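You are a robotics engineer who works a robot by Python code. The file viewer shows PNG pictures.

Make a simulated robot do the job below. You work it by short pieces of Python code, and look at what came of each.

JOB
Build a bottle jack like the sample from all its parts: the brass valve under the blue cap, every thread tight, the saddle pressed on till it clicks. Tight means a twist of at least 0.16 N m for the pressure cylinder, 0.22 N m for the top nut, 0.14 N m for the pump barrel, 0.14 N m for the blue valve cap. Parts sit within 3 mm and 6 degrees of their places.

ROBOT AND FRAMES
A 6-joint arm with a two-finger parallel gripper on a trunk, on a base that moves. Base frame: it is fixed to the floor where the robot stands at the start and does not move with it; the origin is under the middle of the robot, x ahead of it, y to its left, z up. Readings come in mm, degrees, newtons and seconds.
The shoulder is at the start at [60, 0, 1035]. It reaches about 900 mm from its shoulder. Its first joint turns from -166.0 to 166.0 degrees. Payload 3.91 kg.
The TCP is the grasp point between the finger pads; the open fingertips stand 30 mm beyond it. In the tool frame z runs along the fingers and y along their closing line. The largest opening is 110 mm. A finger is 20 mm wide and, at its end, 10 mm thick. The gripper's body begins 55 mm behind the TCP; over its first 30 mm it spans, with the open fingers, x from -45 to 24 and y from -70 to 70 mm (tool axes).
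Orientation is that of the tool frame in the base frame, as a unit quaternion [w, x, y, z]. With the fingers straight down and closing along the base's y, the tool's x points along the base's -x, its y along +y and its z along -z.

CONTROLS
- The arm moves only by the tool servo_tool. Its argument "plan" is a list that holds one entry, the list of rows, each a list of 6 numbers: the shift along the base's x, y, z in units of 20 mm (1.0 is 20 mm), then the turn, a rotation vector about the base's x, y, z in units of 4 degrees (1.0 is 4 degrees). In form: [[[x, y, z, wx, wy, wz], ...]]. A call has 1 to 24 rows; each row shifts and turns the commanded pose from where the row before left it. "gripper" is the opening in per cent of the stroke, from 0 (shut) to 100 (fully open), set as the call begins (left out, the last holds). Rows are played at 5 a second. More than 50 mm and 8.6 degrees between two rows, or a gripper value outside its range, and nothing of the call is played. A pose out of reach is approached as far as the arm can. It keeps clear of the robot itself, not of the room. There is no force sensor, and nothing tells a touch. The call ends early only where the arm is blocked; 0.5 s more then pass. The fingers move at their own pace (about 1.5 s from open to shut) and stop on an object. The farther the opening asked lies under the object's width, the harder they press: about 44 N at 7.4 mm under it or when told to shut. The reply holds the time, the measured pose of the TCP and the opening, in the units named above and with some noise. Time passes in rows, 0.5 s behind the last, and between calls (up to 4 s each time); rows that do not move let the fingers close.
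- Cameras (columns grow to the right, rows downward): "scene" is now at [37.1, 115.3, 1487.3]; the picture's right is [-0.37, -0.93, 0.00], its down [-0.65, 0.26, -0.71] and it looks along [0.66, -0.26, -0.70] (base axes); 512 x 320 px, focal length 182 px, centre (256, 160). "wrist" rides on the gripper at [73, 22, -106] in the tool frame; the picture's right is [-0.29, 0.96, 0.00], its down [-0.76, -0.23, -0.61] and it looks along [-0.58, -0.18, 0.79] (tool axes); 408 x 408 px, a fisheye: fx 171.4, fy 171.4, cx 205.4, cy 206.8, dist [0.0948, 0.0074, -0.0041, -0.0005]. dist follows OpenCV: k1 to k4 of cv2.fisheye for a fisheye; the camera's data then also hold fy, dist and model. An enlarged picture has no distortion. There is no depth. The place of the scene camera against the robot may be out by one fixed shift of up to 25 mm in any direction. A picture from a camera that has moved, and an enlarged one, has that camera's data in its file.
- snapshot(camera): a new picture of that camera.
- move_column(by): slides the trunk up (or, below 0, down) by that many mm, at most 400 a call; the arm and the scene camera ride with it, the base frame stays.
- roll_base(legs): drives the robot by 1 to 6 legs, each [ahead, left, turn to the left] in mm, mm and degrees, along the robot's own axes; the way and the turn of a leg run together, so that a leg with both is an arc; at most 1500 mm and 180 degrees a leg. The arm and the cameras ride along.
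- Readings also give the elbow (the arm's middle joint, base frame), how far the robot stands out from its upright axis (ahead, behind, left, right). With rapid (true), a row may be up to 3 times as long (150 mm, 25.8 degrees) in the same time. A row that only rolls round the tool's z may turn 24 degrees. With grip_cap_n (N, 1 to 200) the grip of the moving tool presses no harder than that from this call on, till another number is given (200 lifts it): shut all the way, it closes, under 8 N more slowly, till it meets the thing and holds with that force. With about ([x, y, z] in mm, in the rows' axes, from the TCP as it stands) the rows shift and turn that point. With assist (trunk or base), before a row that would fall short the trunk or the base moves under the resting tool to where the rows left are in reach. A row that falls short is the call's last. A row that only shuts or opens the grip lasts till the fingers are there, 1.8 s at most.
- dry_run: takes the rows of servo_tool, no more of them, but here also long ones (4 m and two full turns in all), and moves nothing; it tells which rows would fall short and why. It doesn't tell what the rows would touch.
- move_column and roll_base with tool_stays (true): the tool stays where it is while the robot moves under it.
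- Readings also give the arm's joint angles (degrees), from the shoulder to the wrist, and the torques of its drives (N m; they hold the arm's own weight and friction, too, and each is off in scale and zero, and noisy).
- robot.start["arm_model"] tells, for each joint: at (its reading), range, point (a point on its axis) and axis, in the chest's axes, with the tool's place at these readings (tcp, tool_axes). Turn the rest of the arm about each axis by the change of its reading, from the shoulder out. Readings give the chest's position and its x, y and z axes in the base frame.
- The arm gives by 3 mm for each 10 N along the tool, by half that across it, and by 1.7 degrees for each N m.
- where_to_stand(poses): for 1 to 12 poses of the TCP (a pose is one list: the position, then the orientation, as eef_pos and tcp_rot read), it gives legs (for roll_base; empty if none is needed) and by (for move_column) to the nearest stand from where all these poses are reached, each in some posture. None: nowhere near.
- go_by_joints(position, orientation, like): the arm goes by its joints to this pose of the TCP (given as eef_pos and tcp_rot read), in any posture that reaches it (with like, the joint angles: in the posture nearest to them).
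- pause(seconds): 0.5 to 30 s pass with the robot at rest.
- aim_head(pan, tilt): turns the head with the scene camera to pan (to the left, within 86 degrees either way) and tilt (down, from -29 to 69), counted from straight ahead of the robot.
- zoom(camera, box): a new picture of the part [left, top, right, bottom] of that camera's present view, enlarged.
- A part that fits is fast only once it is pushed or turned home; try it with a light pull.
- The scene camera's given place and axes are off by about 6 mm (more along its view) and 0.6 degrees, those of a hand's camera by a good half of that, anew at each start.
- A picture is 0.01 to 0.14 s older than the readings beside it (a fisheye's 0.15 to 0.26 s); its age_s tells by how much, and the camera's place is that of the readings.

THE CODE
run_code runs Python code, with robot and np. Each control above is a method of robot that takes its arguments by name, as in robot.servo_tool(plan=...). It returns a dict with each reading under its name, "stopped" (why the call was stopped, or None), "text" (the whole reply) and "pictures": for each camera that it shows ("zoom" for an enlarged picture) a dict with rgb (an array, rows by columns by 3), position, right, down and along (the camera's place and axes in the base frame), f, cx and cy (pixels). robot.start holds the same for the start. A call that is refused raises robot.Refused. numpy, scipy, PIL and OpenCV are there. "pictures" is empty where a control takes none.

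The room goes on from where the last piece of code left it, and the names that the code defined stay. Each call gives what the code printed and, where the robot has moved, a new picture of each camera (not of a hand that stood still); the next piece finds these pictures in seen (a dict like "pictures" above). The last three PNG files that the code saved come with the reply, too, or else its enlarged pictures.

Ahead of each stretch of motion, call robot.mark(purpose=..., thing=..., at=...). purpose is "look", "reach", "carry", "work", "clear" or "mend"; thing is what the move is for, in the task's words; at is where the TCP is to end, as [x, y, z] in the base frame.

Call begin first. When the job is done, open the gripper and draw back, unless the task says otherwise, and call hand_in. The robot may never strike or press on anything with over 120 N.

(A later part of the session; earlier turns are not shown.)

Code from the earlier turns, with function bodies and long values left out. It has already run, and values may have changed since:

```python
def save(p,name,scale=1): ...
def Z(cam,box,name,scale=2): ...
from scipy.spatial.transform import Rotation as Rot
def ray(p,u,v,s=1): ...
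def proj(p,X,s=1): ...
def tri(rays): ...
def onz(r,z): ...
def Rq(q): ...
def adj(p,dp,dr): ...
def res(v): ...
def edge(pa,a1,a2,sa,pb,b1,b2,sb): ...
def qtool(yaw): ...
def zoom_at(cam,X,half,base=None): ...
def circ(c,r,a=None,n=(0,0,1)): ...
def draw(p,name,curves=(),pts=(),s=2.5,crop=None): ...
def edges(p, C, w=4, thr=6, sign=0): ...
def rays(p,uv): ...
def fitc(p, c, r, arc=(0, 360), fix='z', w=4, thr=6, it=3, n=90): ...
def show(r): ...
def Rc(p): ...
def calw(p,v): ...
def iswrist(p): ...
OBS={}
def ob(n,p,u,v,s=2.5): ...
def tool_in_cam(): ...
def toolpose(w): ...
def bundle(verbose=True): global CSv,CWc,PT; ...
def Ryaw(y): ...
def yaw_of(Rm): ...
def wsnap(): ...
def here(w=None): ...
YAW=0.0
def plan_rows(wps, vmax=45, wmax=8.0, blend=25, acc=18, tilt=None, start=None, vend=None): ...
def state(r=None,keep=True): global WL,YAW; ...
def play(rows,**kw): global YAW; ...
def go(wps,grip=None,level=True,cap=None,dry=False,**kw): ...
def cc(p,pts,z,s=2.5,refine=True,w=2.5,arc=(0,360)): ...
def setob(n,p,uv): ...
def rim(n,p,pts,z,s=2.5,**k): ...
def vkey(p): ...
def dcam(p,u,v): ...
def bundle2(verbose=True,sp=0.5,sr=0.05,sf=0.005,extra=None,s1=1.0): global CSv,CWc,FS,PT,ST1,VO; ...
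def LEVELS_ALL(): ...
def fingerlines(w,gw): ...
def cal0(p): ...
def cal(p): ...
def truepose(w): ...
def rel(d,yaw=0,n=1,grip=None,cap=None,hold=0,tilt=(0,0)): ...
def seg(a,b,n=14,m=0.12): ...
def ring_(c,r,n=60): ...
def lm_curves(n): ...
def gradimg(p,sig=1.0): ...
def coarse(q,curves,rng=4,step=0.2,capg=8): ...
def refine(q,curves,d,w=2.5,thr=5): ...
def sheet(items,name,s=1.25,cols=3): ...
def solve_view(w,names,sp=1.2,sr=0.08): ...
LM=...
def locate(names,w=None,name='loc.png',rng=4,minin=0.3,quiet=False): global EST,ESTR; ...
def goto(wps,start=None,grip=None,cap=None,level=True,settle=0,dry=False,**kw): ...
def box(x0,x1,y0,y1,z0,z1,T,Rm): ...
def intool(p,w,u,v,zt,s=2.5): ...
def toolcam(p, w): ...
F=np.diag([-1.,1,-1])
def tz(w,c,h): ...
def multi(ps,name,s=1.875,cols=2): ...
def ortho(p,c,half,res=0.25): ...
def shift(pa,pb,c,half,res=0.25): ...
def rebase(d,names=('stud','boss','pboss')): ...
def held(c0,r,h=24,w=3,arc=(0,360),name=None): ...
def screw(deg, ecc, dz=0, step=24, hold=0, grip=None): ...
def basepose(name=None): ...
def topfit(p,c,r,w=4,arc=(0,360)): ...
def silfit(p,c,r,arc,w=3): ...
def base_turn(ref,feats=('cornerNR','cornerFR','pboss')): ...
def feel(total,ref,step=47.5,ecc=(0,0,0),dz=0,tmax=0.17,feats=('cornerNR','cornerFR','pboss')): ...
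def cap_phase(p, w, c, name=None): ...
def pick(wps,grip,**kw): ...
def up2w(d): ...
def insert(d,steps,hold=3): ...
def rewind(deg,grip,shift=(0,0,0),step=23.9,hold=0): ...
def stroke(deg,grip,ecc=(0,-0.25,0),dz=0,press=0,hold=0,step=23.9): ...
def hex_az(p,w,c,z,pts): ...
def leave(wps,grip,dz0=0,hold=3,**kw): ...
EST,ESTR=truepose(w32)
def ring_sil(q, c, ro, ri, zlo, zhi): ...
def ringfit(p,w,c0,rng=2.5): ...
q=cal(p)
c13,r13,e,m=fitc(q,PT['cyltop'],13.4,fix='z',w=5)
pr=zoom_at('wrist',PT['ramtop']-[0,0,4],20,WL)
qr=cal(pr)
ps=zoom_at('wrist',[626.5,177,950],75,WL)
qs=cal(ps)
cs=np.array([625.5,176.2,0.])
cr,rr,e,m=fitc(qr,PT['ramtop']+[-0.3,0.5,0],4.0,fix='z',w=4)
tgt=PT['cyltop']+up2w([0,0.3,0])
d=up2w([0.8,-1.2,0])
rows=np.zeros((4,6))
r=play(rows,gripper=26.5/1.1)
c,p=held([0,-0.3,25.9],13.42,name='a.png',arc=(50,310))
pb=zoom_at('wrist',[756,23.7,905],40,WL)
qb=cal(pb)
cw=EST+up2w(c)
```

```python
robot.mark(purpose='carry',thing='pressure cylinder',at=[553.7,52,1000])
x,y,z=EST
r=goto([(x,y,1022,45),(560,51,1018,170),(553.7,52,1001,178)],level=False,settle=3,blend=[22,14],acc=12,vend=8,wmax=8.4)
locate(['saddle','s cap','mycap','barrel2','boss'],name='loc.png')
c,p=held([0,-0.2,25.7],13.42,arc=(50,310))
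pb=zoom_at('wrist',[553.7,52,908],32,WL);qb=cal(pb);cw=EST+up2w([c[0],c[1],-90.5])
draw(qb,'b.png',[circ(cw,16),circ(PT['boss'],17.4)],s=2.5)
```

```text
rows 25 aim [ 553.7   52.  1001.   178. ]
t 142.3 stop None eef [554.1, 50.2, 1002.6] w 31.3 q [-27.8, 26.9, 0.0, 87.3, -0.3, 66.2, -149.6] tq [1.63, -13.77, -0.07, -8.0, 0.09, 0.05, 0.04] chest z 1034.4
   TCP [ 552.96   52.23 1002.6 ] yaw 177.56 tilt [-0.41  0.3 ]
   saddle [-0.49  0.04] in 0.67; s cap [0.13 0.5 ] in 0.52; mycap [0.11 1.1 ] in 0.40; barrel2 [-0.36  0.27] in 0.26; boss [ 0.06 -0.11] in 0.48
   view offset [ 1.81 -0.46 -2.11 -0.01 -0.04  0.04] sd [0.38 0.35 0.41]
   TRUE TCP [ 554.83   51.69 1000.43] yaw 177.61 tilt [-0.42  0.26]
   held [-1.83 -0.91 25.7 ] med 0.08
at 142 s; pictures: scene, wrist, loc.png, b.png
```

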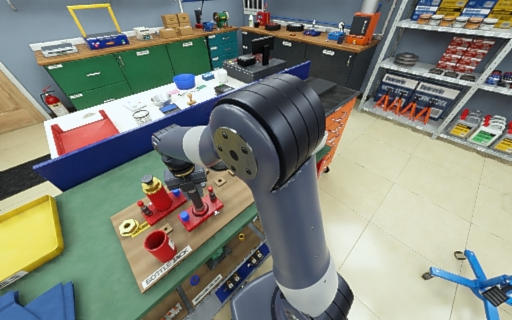

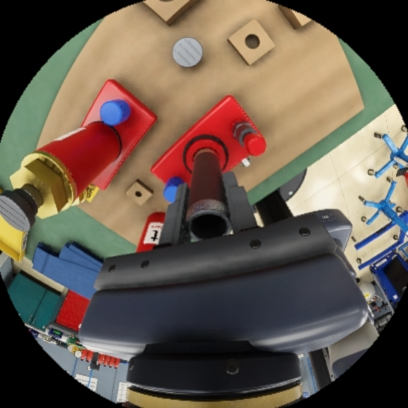

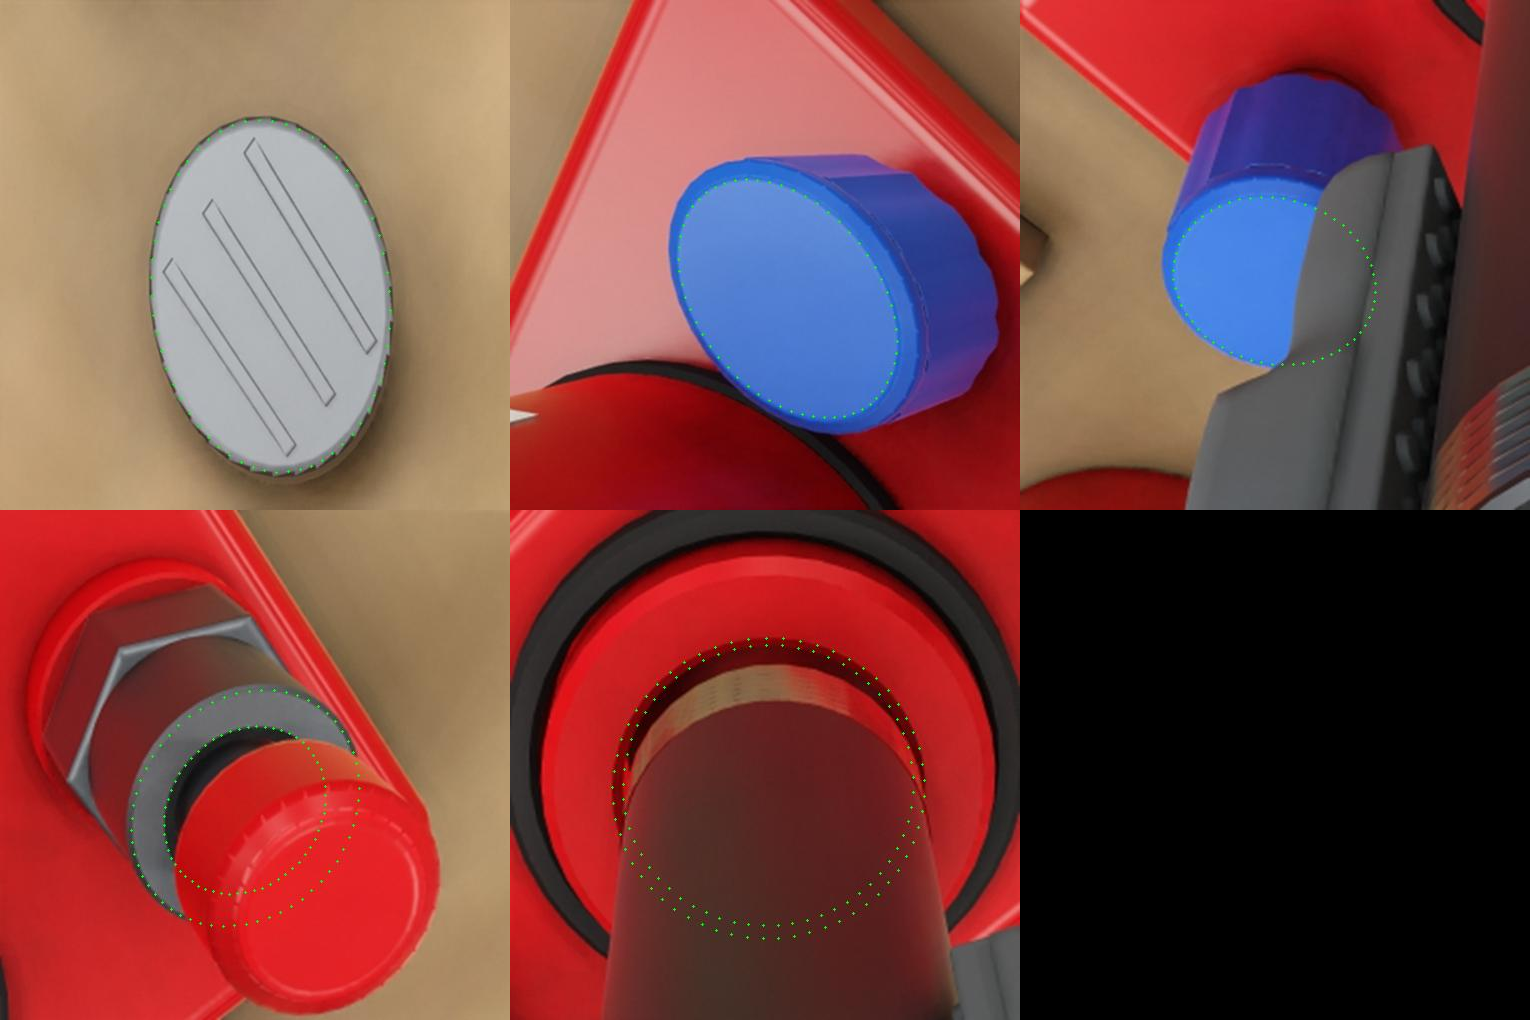

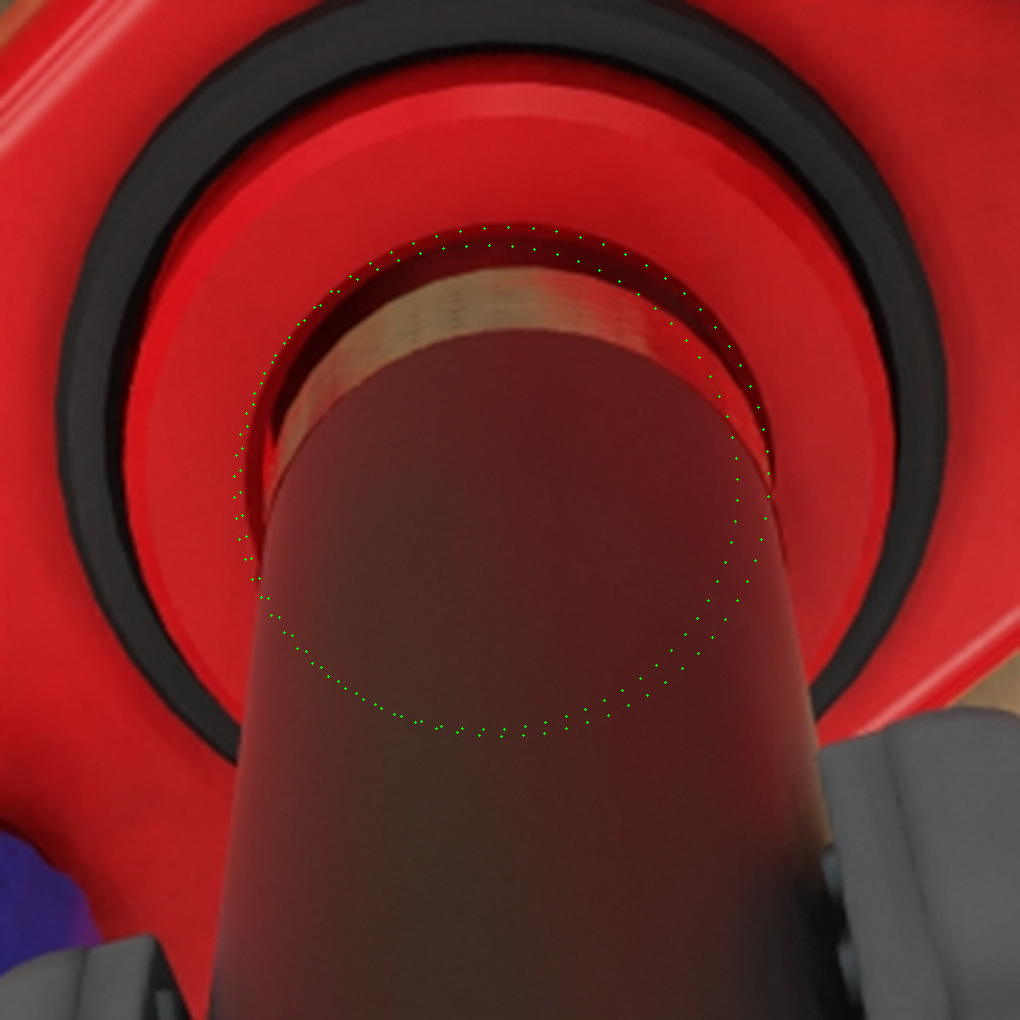

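```python
pt_=tz(WL,[0,0,-20],24);qt=toolcam(pt_,WL)
c1,r1,e,m=fitc(qt,np.array([0,-0.1,25.7]),13.42,fix='none',w=4,arc=(60,300));print('top',c1,m)
c2,r2,e,m=fitc(qt,np.array([0,-0.1,25.7]),15.13,fix='none',w=4,arc=(60,300));print('top outer',c2,m)
c3,r3,e,m=fitc(qt,np.array([0,-0.1,25.7]),13.42,fix='r',w=4,arc=(60,300));print('top free z',c3,m)
draw(qt,'a.png',[circ(c1,13.42),circ(c2,15.13)],s=2.5)
qf=toolcam(pb,WL)
zb=902.6-EST[2]
cb,rb,e,m=fitc(qf,np.array([0,-0.3,-89.5]),16,fix='none',w=6,arc=(100,225));print('foot',cb,m)
ct,rb,e,m=fitc(qf,np.array([0,-0.3,-79.5]),16,fix='none',w=6,arc=(100,225));print('thread top',ct,m)
Rz=Rot.from_euler('z',-YAW,degrees=True)
b0=F@ESTR.T@(PT['boss']-EST);print('boss pred',b0)
co,ro,e,m=fitc(qf,b0,17.4,fix='z',w=6,arc=(85,250));print('boss chamfer',co,ro,m)
co2,ro2,e,m=fitc(qf,b0-[0,0,1],25.5,fix='z',w=6,arc=(50,280));print('boss outer',co2,ro2,m)
draw(qf,'b.png',[circ(cb,16),circ(co,ro),circ(co2,ro2)],s=2.5)
p2=zoom_at('scene',[554,52,915],30);q2=cal(p2);draw(q2,'c.png',[circ(PT['boss'],17.4),circ(EST+ESTR@F@cb,16)],s=2.5)
```

```text
top [-0.25  0.12 25.7 ] 0.08519417945035723
top outer [-0.38  0.24 25.7 ] 0.052456567884958005
top free z [ 0.58 -0.11 24.67] 0.05486749110922595
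foot [ -0.61   0.15 -89.5 ] 0.02142150535669085
thread top [ -0.42   0.1  -79.5 ] 0.04063966656544071
boss pred [  0.69  -1.15 -97.77]
boss chamfer [  0.6   -0.71 -97.77] 17.476210485331592 0.01792148468328847
boss outer [  0.38  -0.7  -98.77] 25.402769163636673 0.028333509167161708
at 142 s; pictures: a.png, b.png, c.png
```

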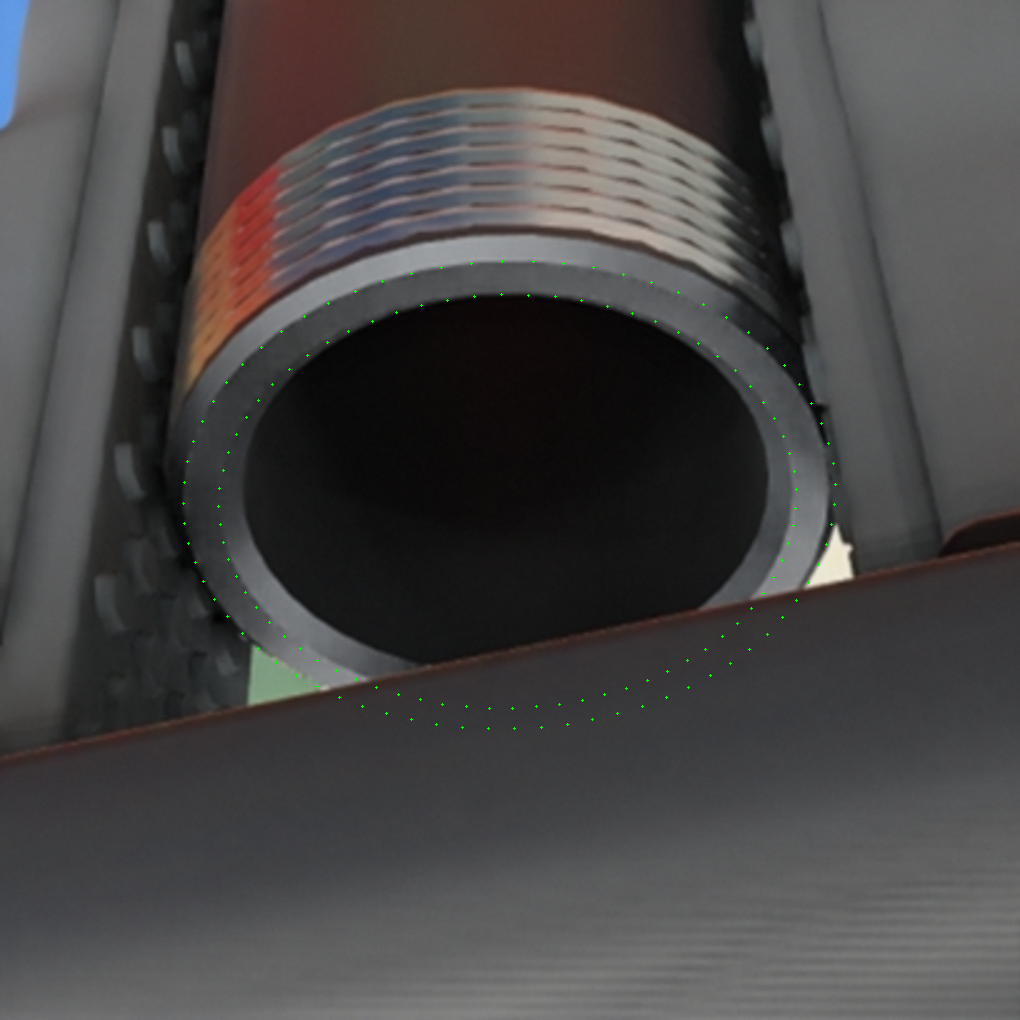

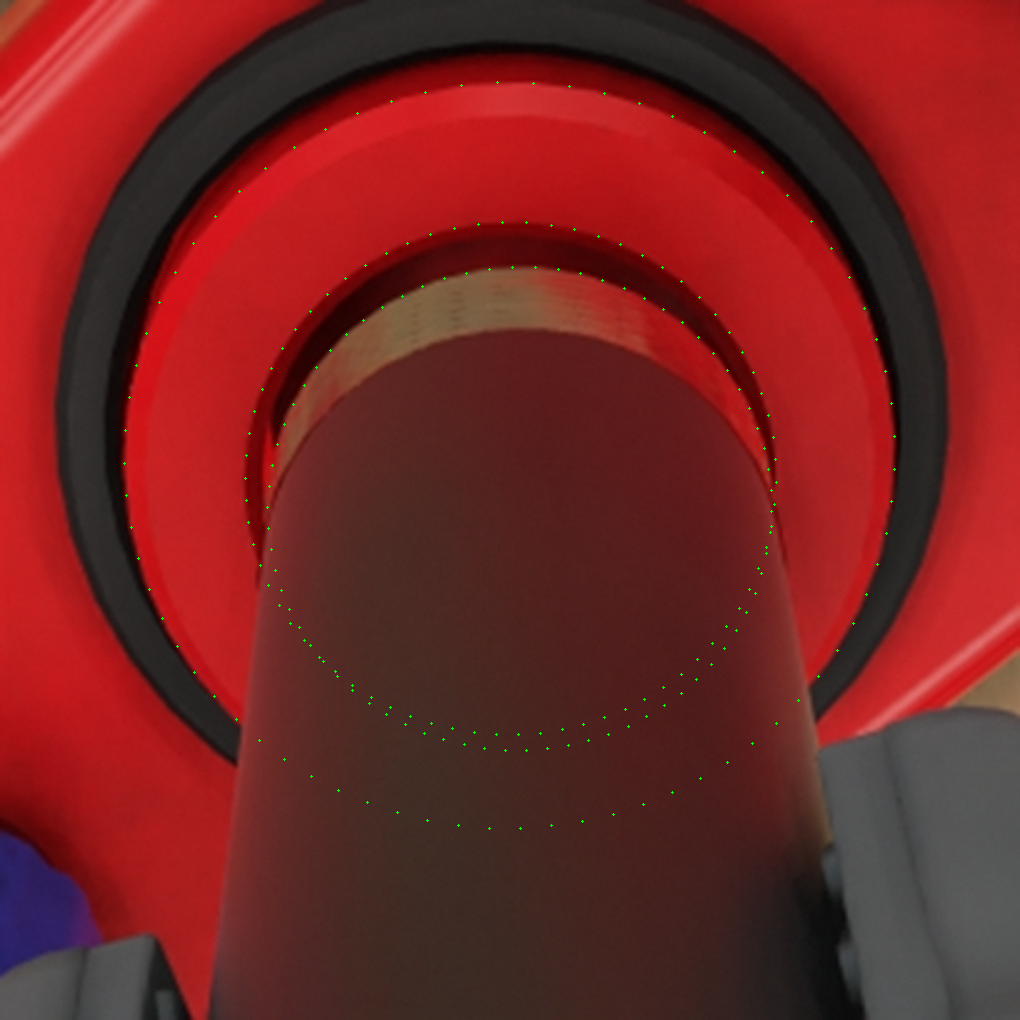

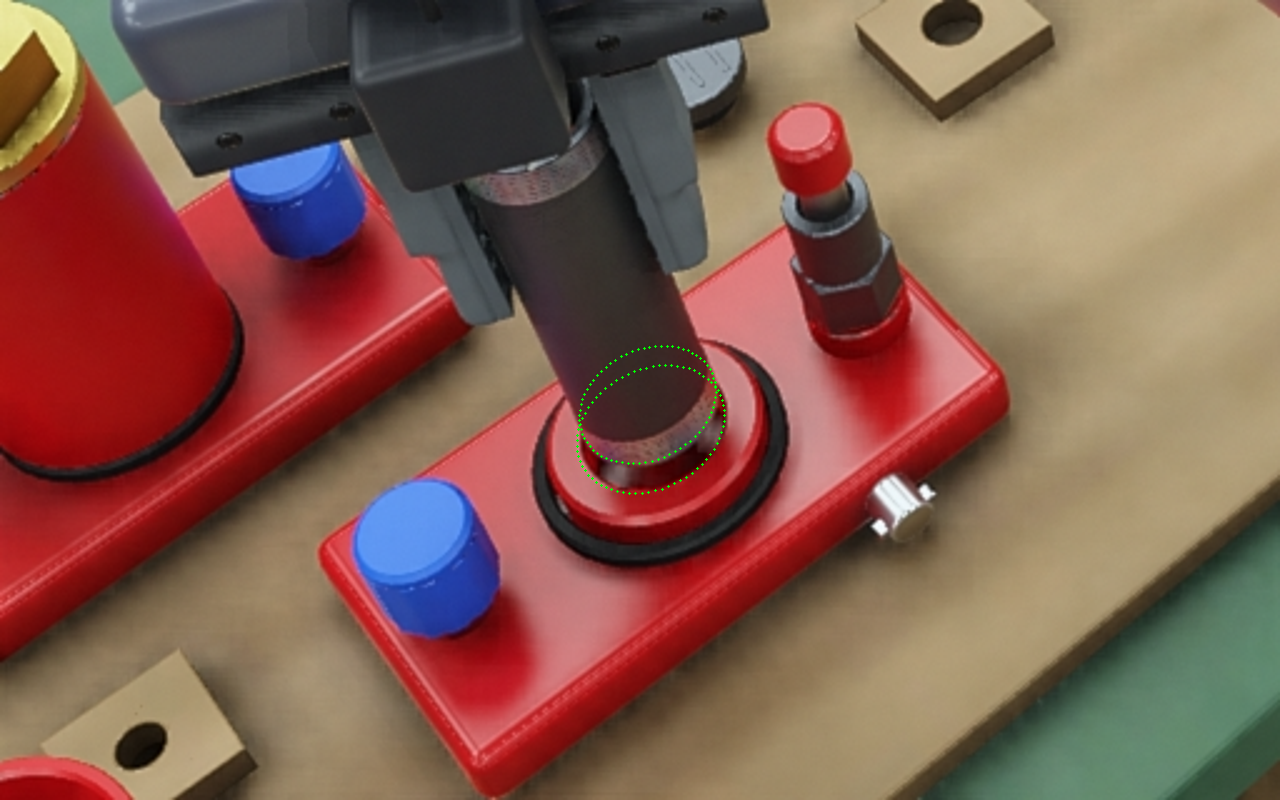

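```python
robot.mark(purpose='carry',thing='pressure cylinder',at=[553.8,52.3,986])
r=insert(up2w([0.9,-0.85,0]),[2,4,4,3],hold=2)
locate(['saddle','s cap'],name=None)
pb=zoom_at('wrist',[553.7,52,905],32,WL);qf=toolcam(pb,WL)
b0=F@ESTR.T@(PT['boss']-EST);co,ro,e,m=fitc(qf,b0,17.4,fix='z',w=6,arc=(95,235));print('boss chamfer',co,ro,m)
co2,ro2,e,m=fitc(qf,b0-[0,0,1],25.5,fix='z',w=6,arc=(50,280));print('boss outer',co2,ro2,m)
ct,rb,e,m=fitc(qf,np.array([-0.4,0.1,-79.5]),16,fix='none',w=6,arc=(100,225));print('thread top',ct,m)
draw(qf,'b.png',[circ(co2,ro2)],s=2)
bp=basepose('c.png')
```

```text
t 143.8 stop None eef [554.0, 51.1, 990.5] w 31.3 q [-27.8, 27.8, 0.0, 88.6, 0.1, 63.7, -150.2] tq [1.96, -13.53, -0.01, -8.1, 0.46, -0.09, -0.1] chest z 1034.4
   TCP [552.46  52.43 989.27] yaw 178.10 tilt [-0.04  0.23]
   saddle [0.14 0.01] in 0.53; s cap [-0.08 -0.01] in 0.43
   view offset [ 2.12 -1.34 -1.34 -0.01  0.   -0.05] sd [0.33 0.35 0.43]
   TRUE TCP [554.6   51.13 987.93] yaw 178.05 tilt [-0.06  0.23]
boss chamfer [  1.    -0.79 -85.28] 17.183801008132924 0.09689581004074199
boss outer [  1.34  -1.54 -86.28] 26.081610068220044 0.1593248198903563
thread top [ -0.44   0.13 -79.5 ] 0.021635377360912145
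   base: {'cornerNL': ([-0.21, 0.11], 0.97), 'cornerNR': ([0.19, 0.04], 0.99), 'cornerFR': ([-2.62, 2.2], 0.07), 'pboss': ([-2.62, -2.42], 0.31)}
at 144 s; pictures: scene, wrist, b.png, c.png
```

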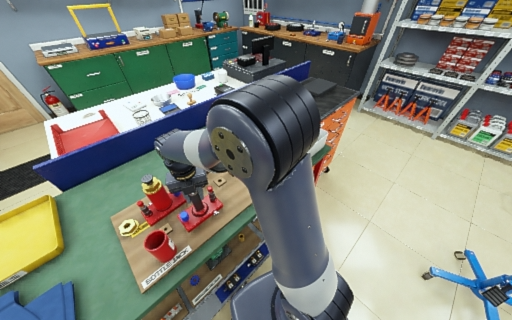

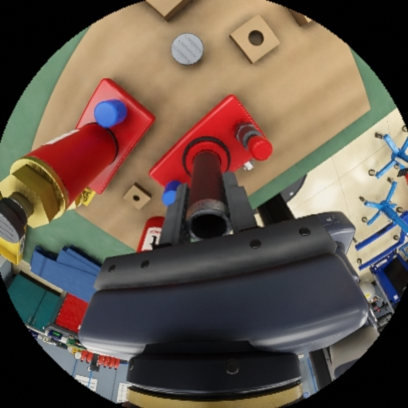

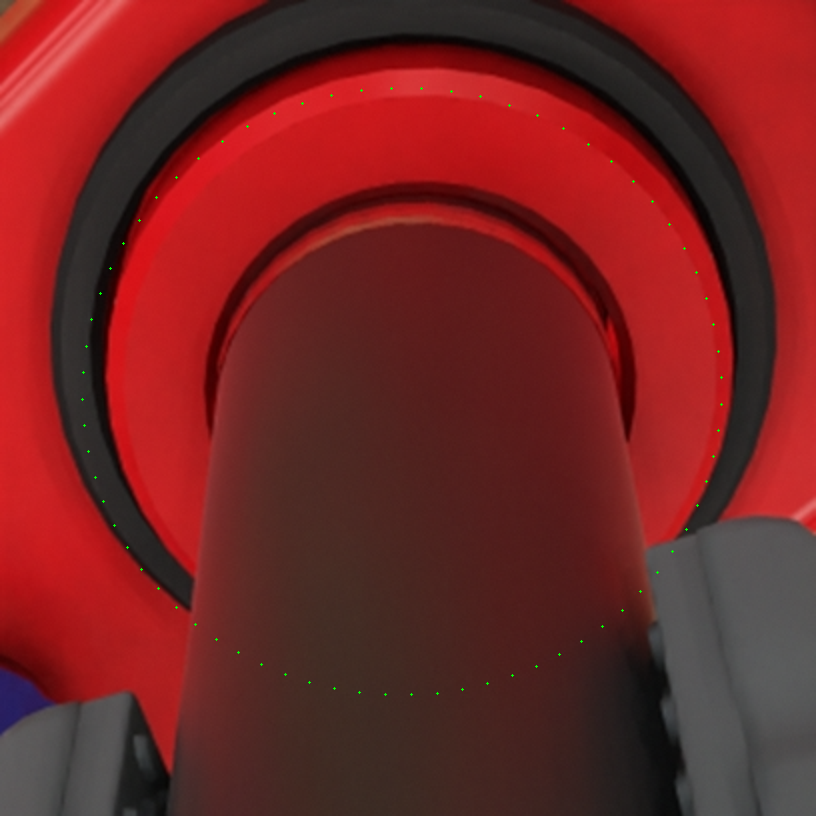

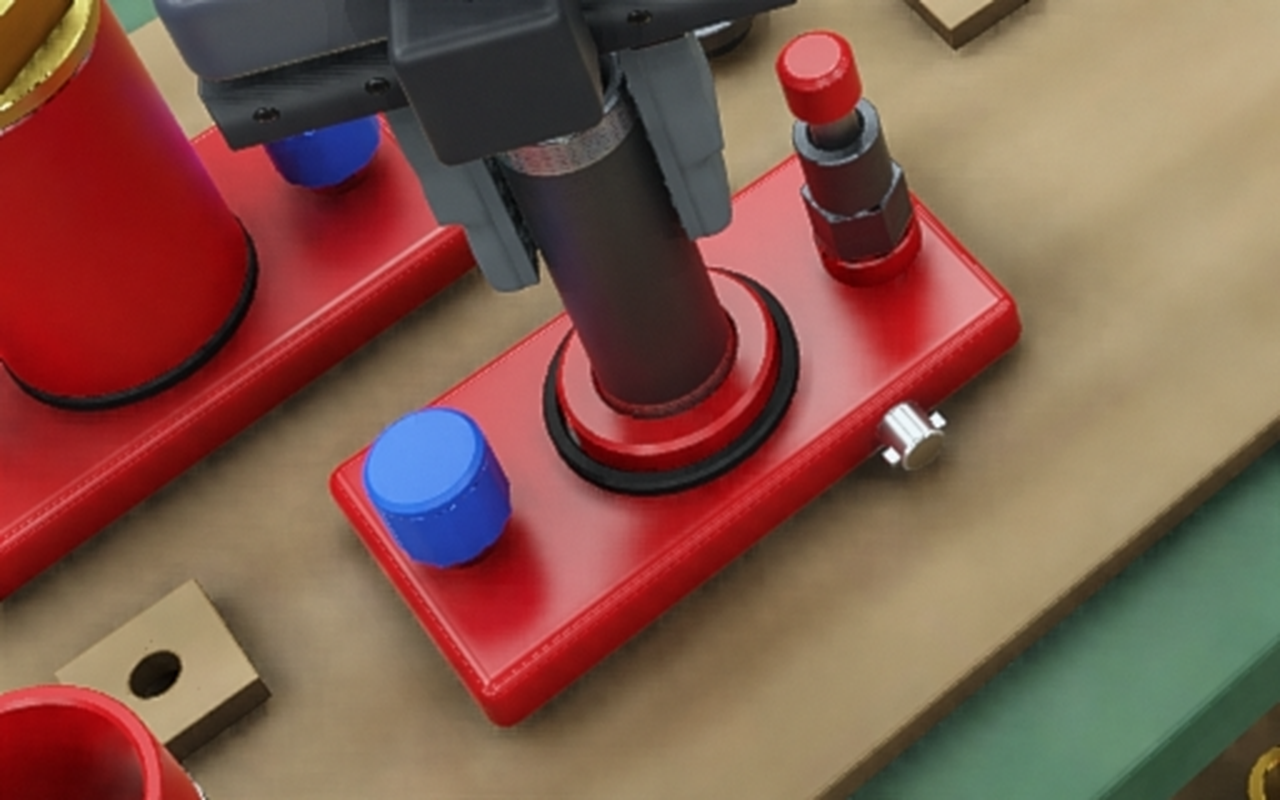

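```python
S28=bp
r=insert(up2w([0,0.35,0]),[3,2.5],hold=2)
locate(['saddle','s cap'],name=None)
def cylz(name=None,zt=-79.5,c0=(-0.4,0.1)):
    # depth of the boss below the TCP, from its chamfer and outer rim, assuming it is coaxial with the held cylinder
    pb=zoom_at('wrist',[553.7,52,903],32,WL);qf=toolcam(pb,WL)
    b0=F@ESTR.T@(PT['boss']-EST);b0[:2]=c0
    cv_=[ring_(b0,17.45),ring_(b0-[0,0,1],25.4)]
    d,sc=coarse(qf,cv_,2.5,0.1);d,m,fr,E=refine(qf,cv_,d)
    if name: draw(qf,name,[C+d for C in cv_],s=2)
    print('   boss in hand frame',b0+d,'in %.2f'%fr);return b0+d
cylz('b.png')
c,p=held([-0.25,0.1,25.7],13.42,arc=(60,300))
```

```text
t 144.6 stop None eef [554.0, 51.0, 990.4] w 31.2 q [-27.8, 27.9, 0.0, 88.5, 0.1, 63.7, -150.3] tq [1.53, -9.89, 0.08, -5.22, 0.02, -0.37, 0.01] chest z 1034.8
   TCP [552.38  52.29 989.27] yaw 178.11 tilt [-0.    0.21]
   saddle [-0.26 -0.14] in 0.53; s cap [0.08 0.16] in 0.52
   view offset [ 1.91  0.08 -2.34 -0.01 -0.04  0.06] sd [0.37 0.35 0.53]
   TRUE TCP [554.34  52.27 986.88] yaw 178.18 tilt [-0.01  0.17]
   boss in hand frame [ -0.39   0.01 -84.22] in 0.57
   held [-1.85 -0.94 25.7 ] med 0.07
at 145 s; pictures: scene, wrist, b.png
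```

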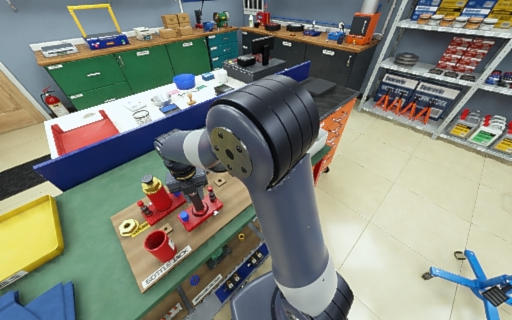

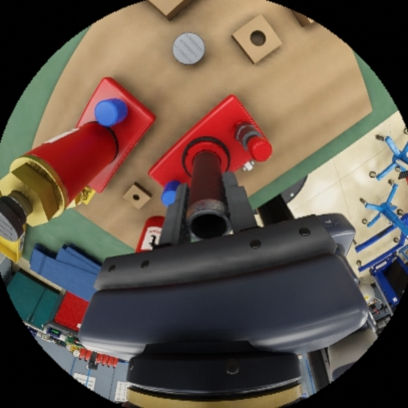

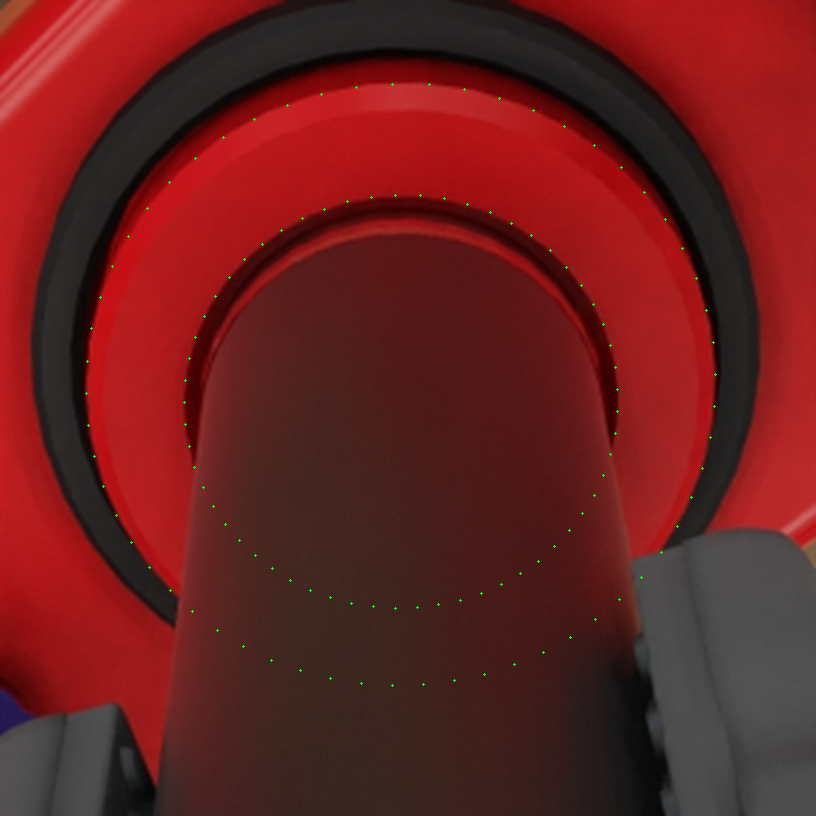

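```python
robot.mark(purpose='work',thing='pressure cylinder',at=[553.8,52.2,985.5])
ECC=(0.35,0.0,0)
r=screw(71.7,ECC,dz=0,step=23.9)
mv,p=base_turn(S28,('cornerNL','cornerNR'));print('base',mv)
if mv<0.8 and abs(r['joint torques'][6])<0.2:
    r=screw(246,ECC,dz=0,step=23.9,hold=2)
    mv,p=base_turn(S28,('cornerNL','cornerNR'));print('base',mv)
    locate(['saddle','s cap','mycap','sleeve top','vhole','bhole'],name=None)
    cylz('b.png')
save(p,'c.png',2.5)
```

```text
t 145.8 stop None eef [554.2, 51.1, 990.1] w 31.2 q [-27.7, 27.9, 0.0, 88.7, 0.4, 63.4, -78.8] tq [1.87, -9.21, 0.03, -5.6, 0.25, -0.19, 0.02] chest z 1034.7
   TCP [553.09  53.3  987.85] yaw 106.37 tilt [0.26 0.15]
base 0.14138246226336995
t 148.4 stop None eef [553.4, 52.2, 985.8] w 31.3 q [-27.8, 28.0, 0.0, 88.6, -0.1, 63.6, 167.7] tq [2.03, -10.64, 0.04, -5.09, -0.37, -0.07, 0.08] chest z 1034.7
   TCP [552.94  51.88 986.35] yaw -139.70 tilt [-0.26  0.33]
base 0.23292497011830077
   saddle [-0.26 -0.33] in 0.38; s cap [-0.03 -0.07] in 0.53; mycap [0.11 0.64] in 0.45; sleeve top [ 0.63 -0.46] in 0.78; vhole [-0.18  0.36] in 1.00; bhole [ 0.11 -0.13] in 1.00
   view offset [ 1.04  1.42 -0.5   0.04  0.05  0.85] sd [0.32 0.3  0.21]
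   TRUE TCP [554.43  52.27 985.88] yaw -138.85 tilt [-0.23  0.37]
   boss in hand frame [ -0.51  -0.   -83.23] in 0.51
at 148 s; pictures: scene, wrist, b.png, c.png
```

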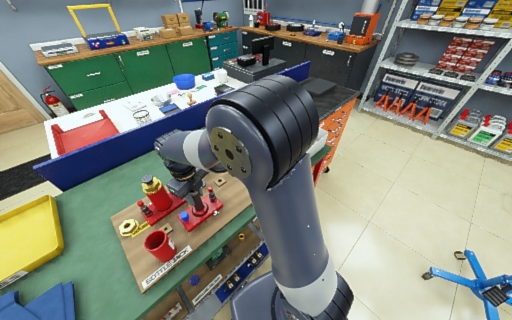

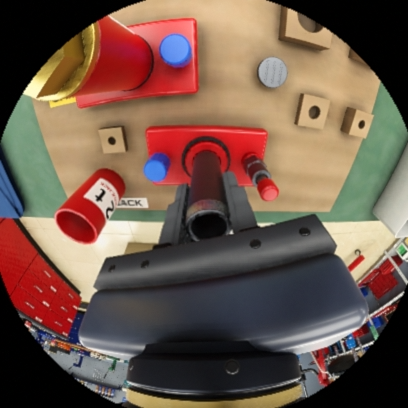

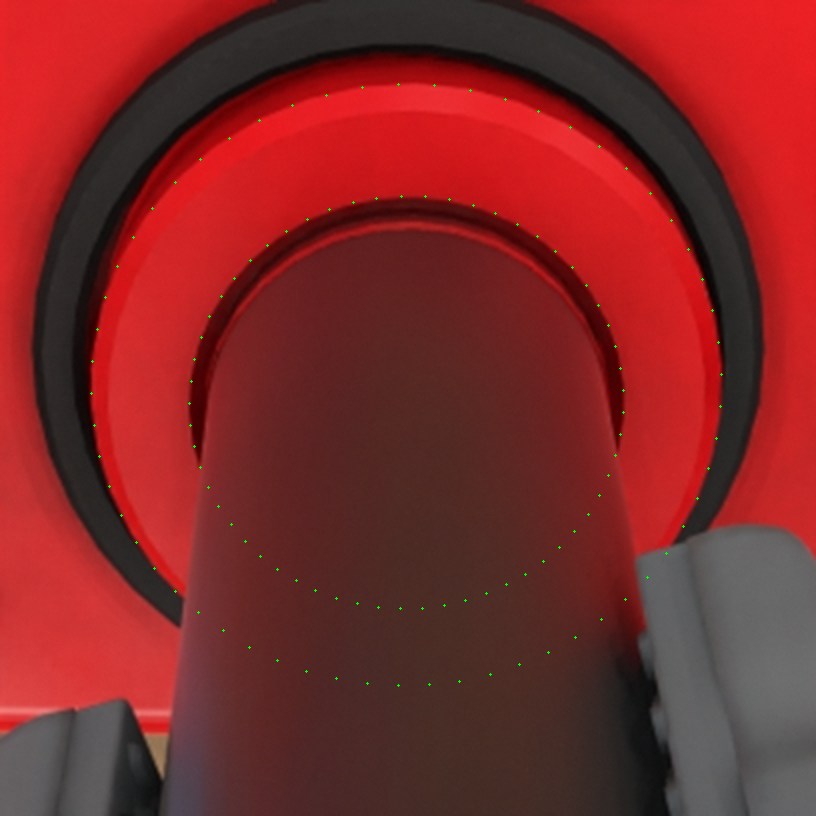

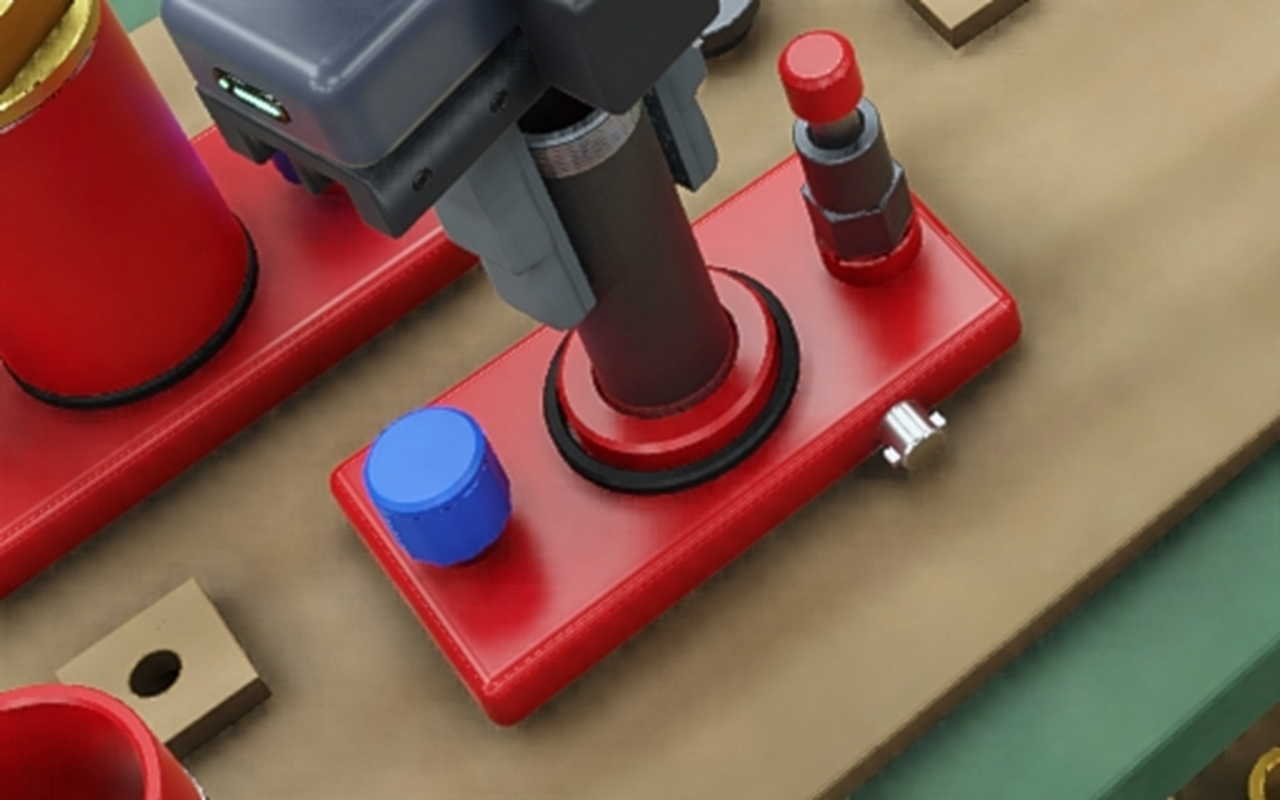

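```python
def cyltop_scene(name=None,z0=1010):
    p=zoom_at('scene',[553.8,52.2,z0],20);q=cal(p)
    if name: draw(q,name,[circ([553.8,52.2,z0],15.1)],s=2.5)
    return p
def cyl_h(zt,name=None):
    # top of the cylinder above the boss's top, both from the wrist picture
    b=cylz()
    p=tz(WL,[0,0,-zt+6],24);qt=toolcam(p,WL);best=None
    for dz in np.arange(-4,4.01,0.25):
        c=np.array([b[0]*0+0.0,b[1]*0,zt+dz]);cv_=[circ(c,13.42,np.radians(np.linspace(60,300,80))),circ(c,15.13,np.radians(np.linspace(100,260,60)))]
        d,sc=coarse(qt,cv_,1.2,0.2)
        if best is None or sc>best[0]: best=(sc,c+d)
    c,r_,e,m=fitc(qt,best[1],13.42,fix='r',w=2,arc=(60,300))
    if name: draw(qt,name,[circ(c,13.42),circ(c,15.13)],s=2)
    print('   top in hand',c,'med %.2f'%m,'top z %.2f'%(902.6+c[2]-b[2]));return c
cyl_h(25)
r=rewind(333,42,shift=(0,0,2.0),hold=2)
locate(['saddle','s cap','bhole','vhole'],name=None)
c=cyl_h(27,'a.png')
mv,p=base_turn(S28,('cornerNL','cornerNR'));print('base',mv)
```

```text
boss in hand frame [ -0.51  -0.   -83.23] in 0.52
   top in hand [ 0.65 -0.1  24.61] med 0.06 top z 1010.45
t 152.2 stop None eef [554.9, 51.2, 984.5] w 42.6 q [-27.9, 28.2, 0.0, 88.8, -0.3, 63.2, -165.4] tq [1.37, -12.36, 0.08, -6.98, 0.05, 0.08, 0.06] chest z 1034.6
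   TCP [552.5   51.89 983.35] yaw 193.51 tilt [-0.38  0.06]
   saddle [-0.28 -0.19] in 0.42; s cap [-0.06  0.03] in 0.52; bhole [ 0.17 -0.13] in 1.00; vhole [0.11 0.08] in 1.00
   view offset [ 2.18  0.3  -0.37  0.03  0.01  0.12] sd [0.29 0.32 0.25]
   TRUE TCP [554.67  52.07 982.99] yaw -166.37 tilt [-0.35  0.07]
   boss in hand frame [ -0.02  -0.58 -80.34] in 0.57
   top in hand [ 0.75 -0.3  27.2 ] med 0.06 top z 1010.14
base 0.19070673309376635
at 152 s; pictures: scene, wrist, a.png
```

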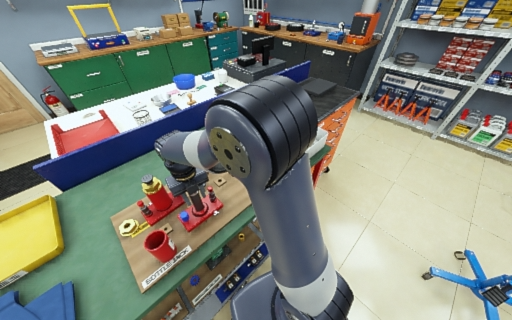

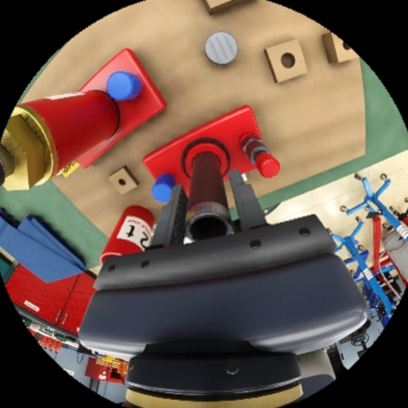

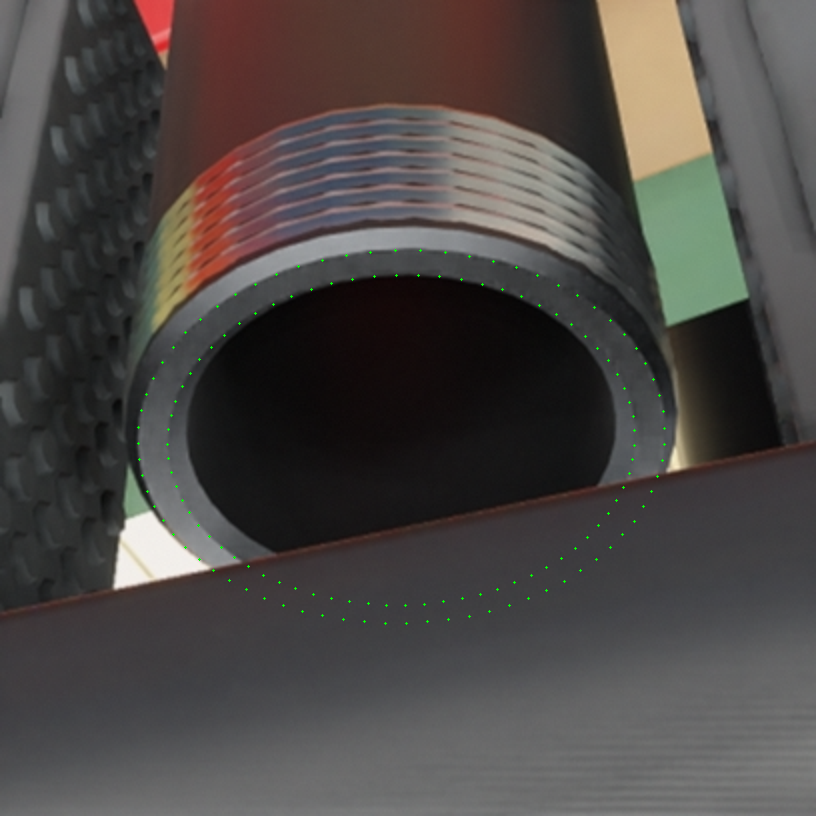

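```python
r=stroke(333,28.3,ecc=(0,-0.2,0),dz=-1.4,press=1.5,hold=0)
mv,p=base_turn(S28,('cornerNL','cornerNR'));print('base',mv)
if mv<0.8 and abs(r['joint torques'][6])<0.17:
    r=rewind(333,42,shift=(0,0,1.5),hold=2)
    locate(['saddle','s cap','bhole','vhole'],name=None)
    c=cyl_h(27,'a.png')
```

```text
t 156.1 stop None eef [553.9, 52.8, 984.2] w 31.4 q [-27.9, 28.3, 0.0, 88.8, -0.1, 63.0, 168.0] tq [1.39, -11.67, -0.03, -6.22, 0.04, 0.2, 0.03] chest z 1034.6
   TCP [552.4   52.92 982.07] yaw -139.97 tilt [-0.25  0.28]
base 0.1456493733448393
t 160.0 stop None eef [554.4, 51.0, 984.0] w 42.4 q [-27.7, 28.2, 0.0, 88.9, 0.0, 63.1, -165.6] tq [1.84, -12.95, -0.05, -6.51, 0.17, -0.07, 0.02] chest z 1034.6
   TCP [552.71  50.74 983.23] yaw 193.47 tilt [-0.11  0.33]
   saddle [-0.08 -0.2 ] in 0.52; s cap [-0.07 -0.22] in 0.43; bhole [0.26 0.15] in 1.00; vhole [-0.09  0.29] in 1.00
   view offset [ 1.67  0.47 -0.88 -0.07 -0.06  0.03] sd [0.36 0.44 0.32]
   TRUE TCP [554.49  51.04 982.26] yaw -166.50 tilt [-0.18  0.27]
   boss in hand frame [ -0.69  -0.91 -79.61] in 0.53
   top in hand [ 1.23 -0.47 25.92] med 0.04 top z 1008.13
at 160 s; pictures: scene, wrist, a.png
```

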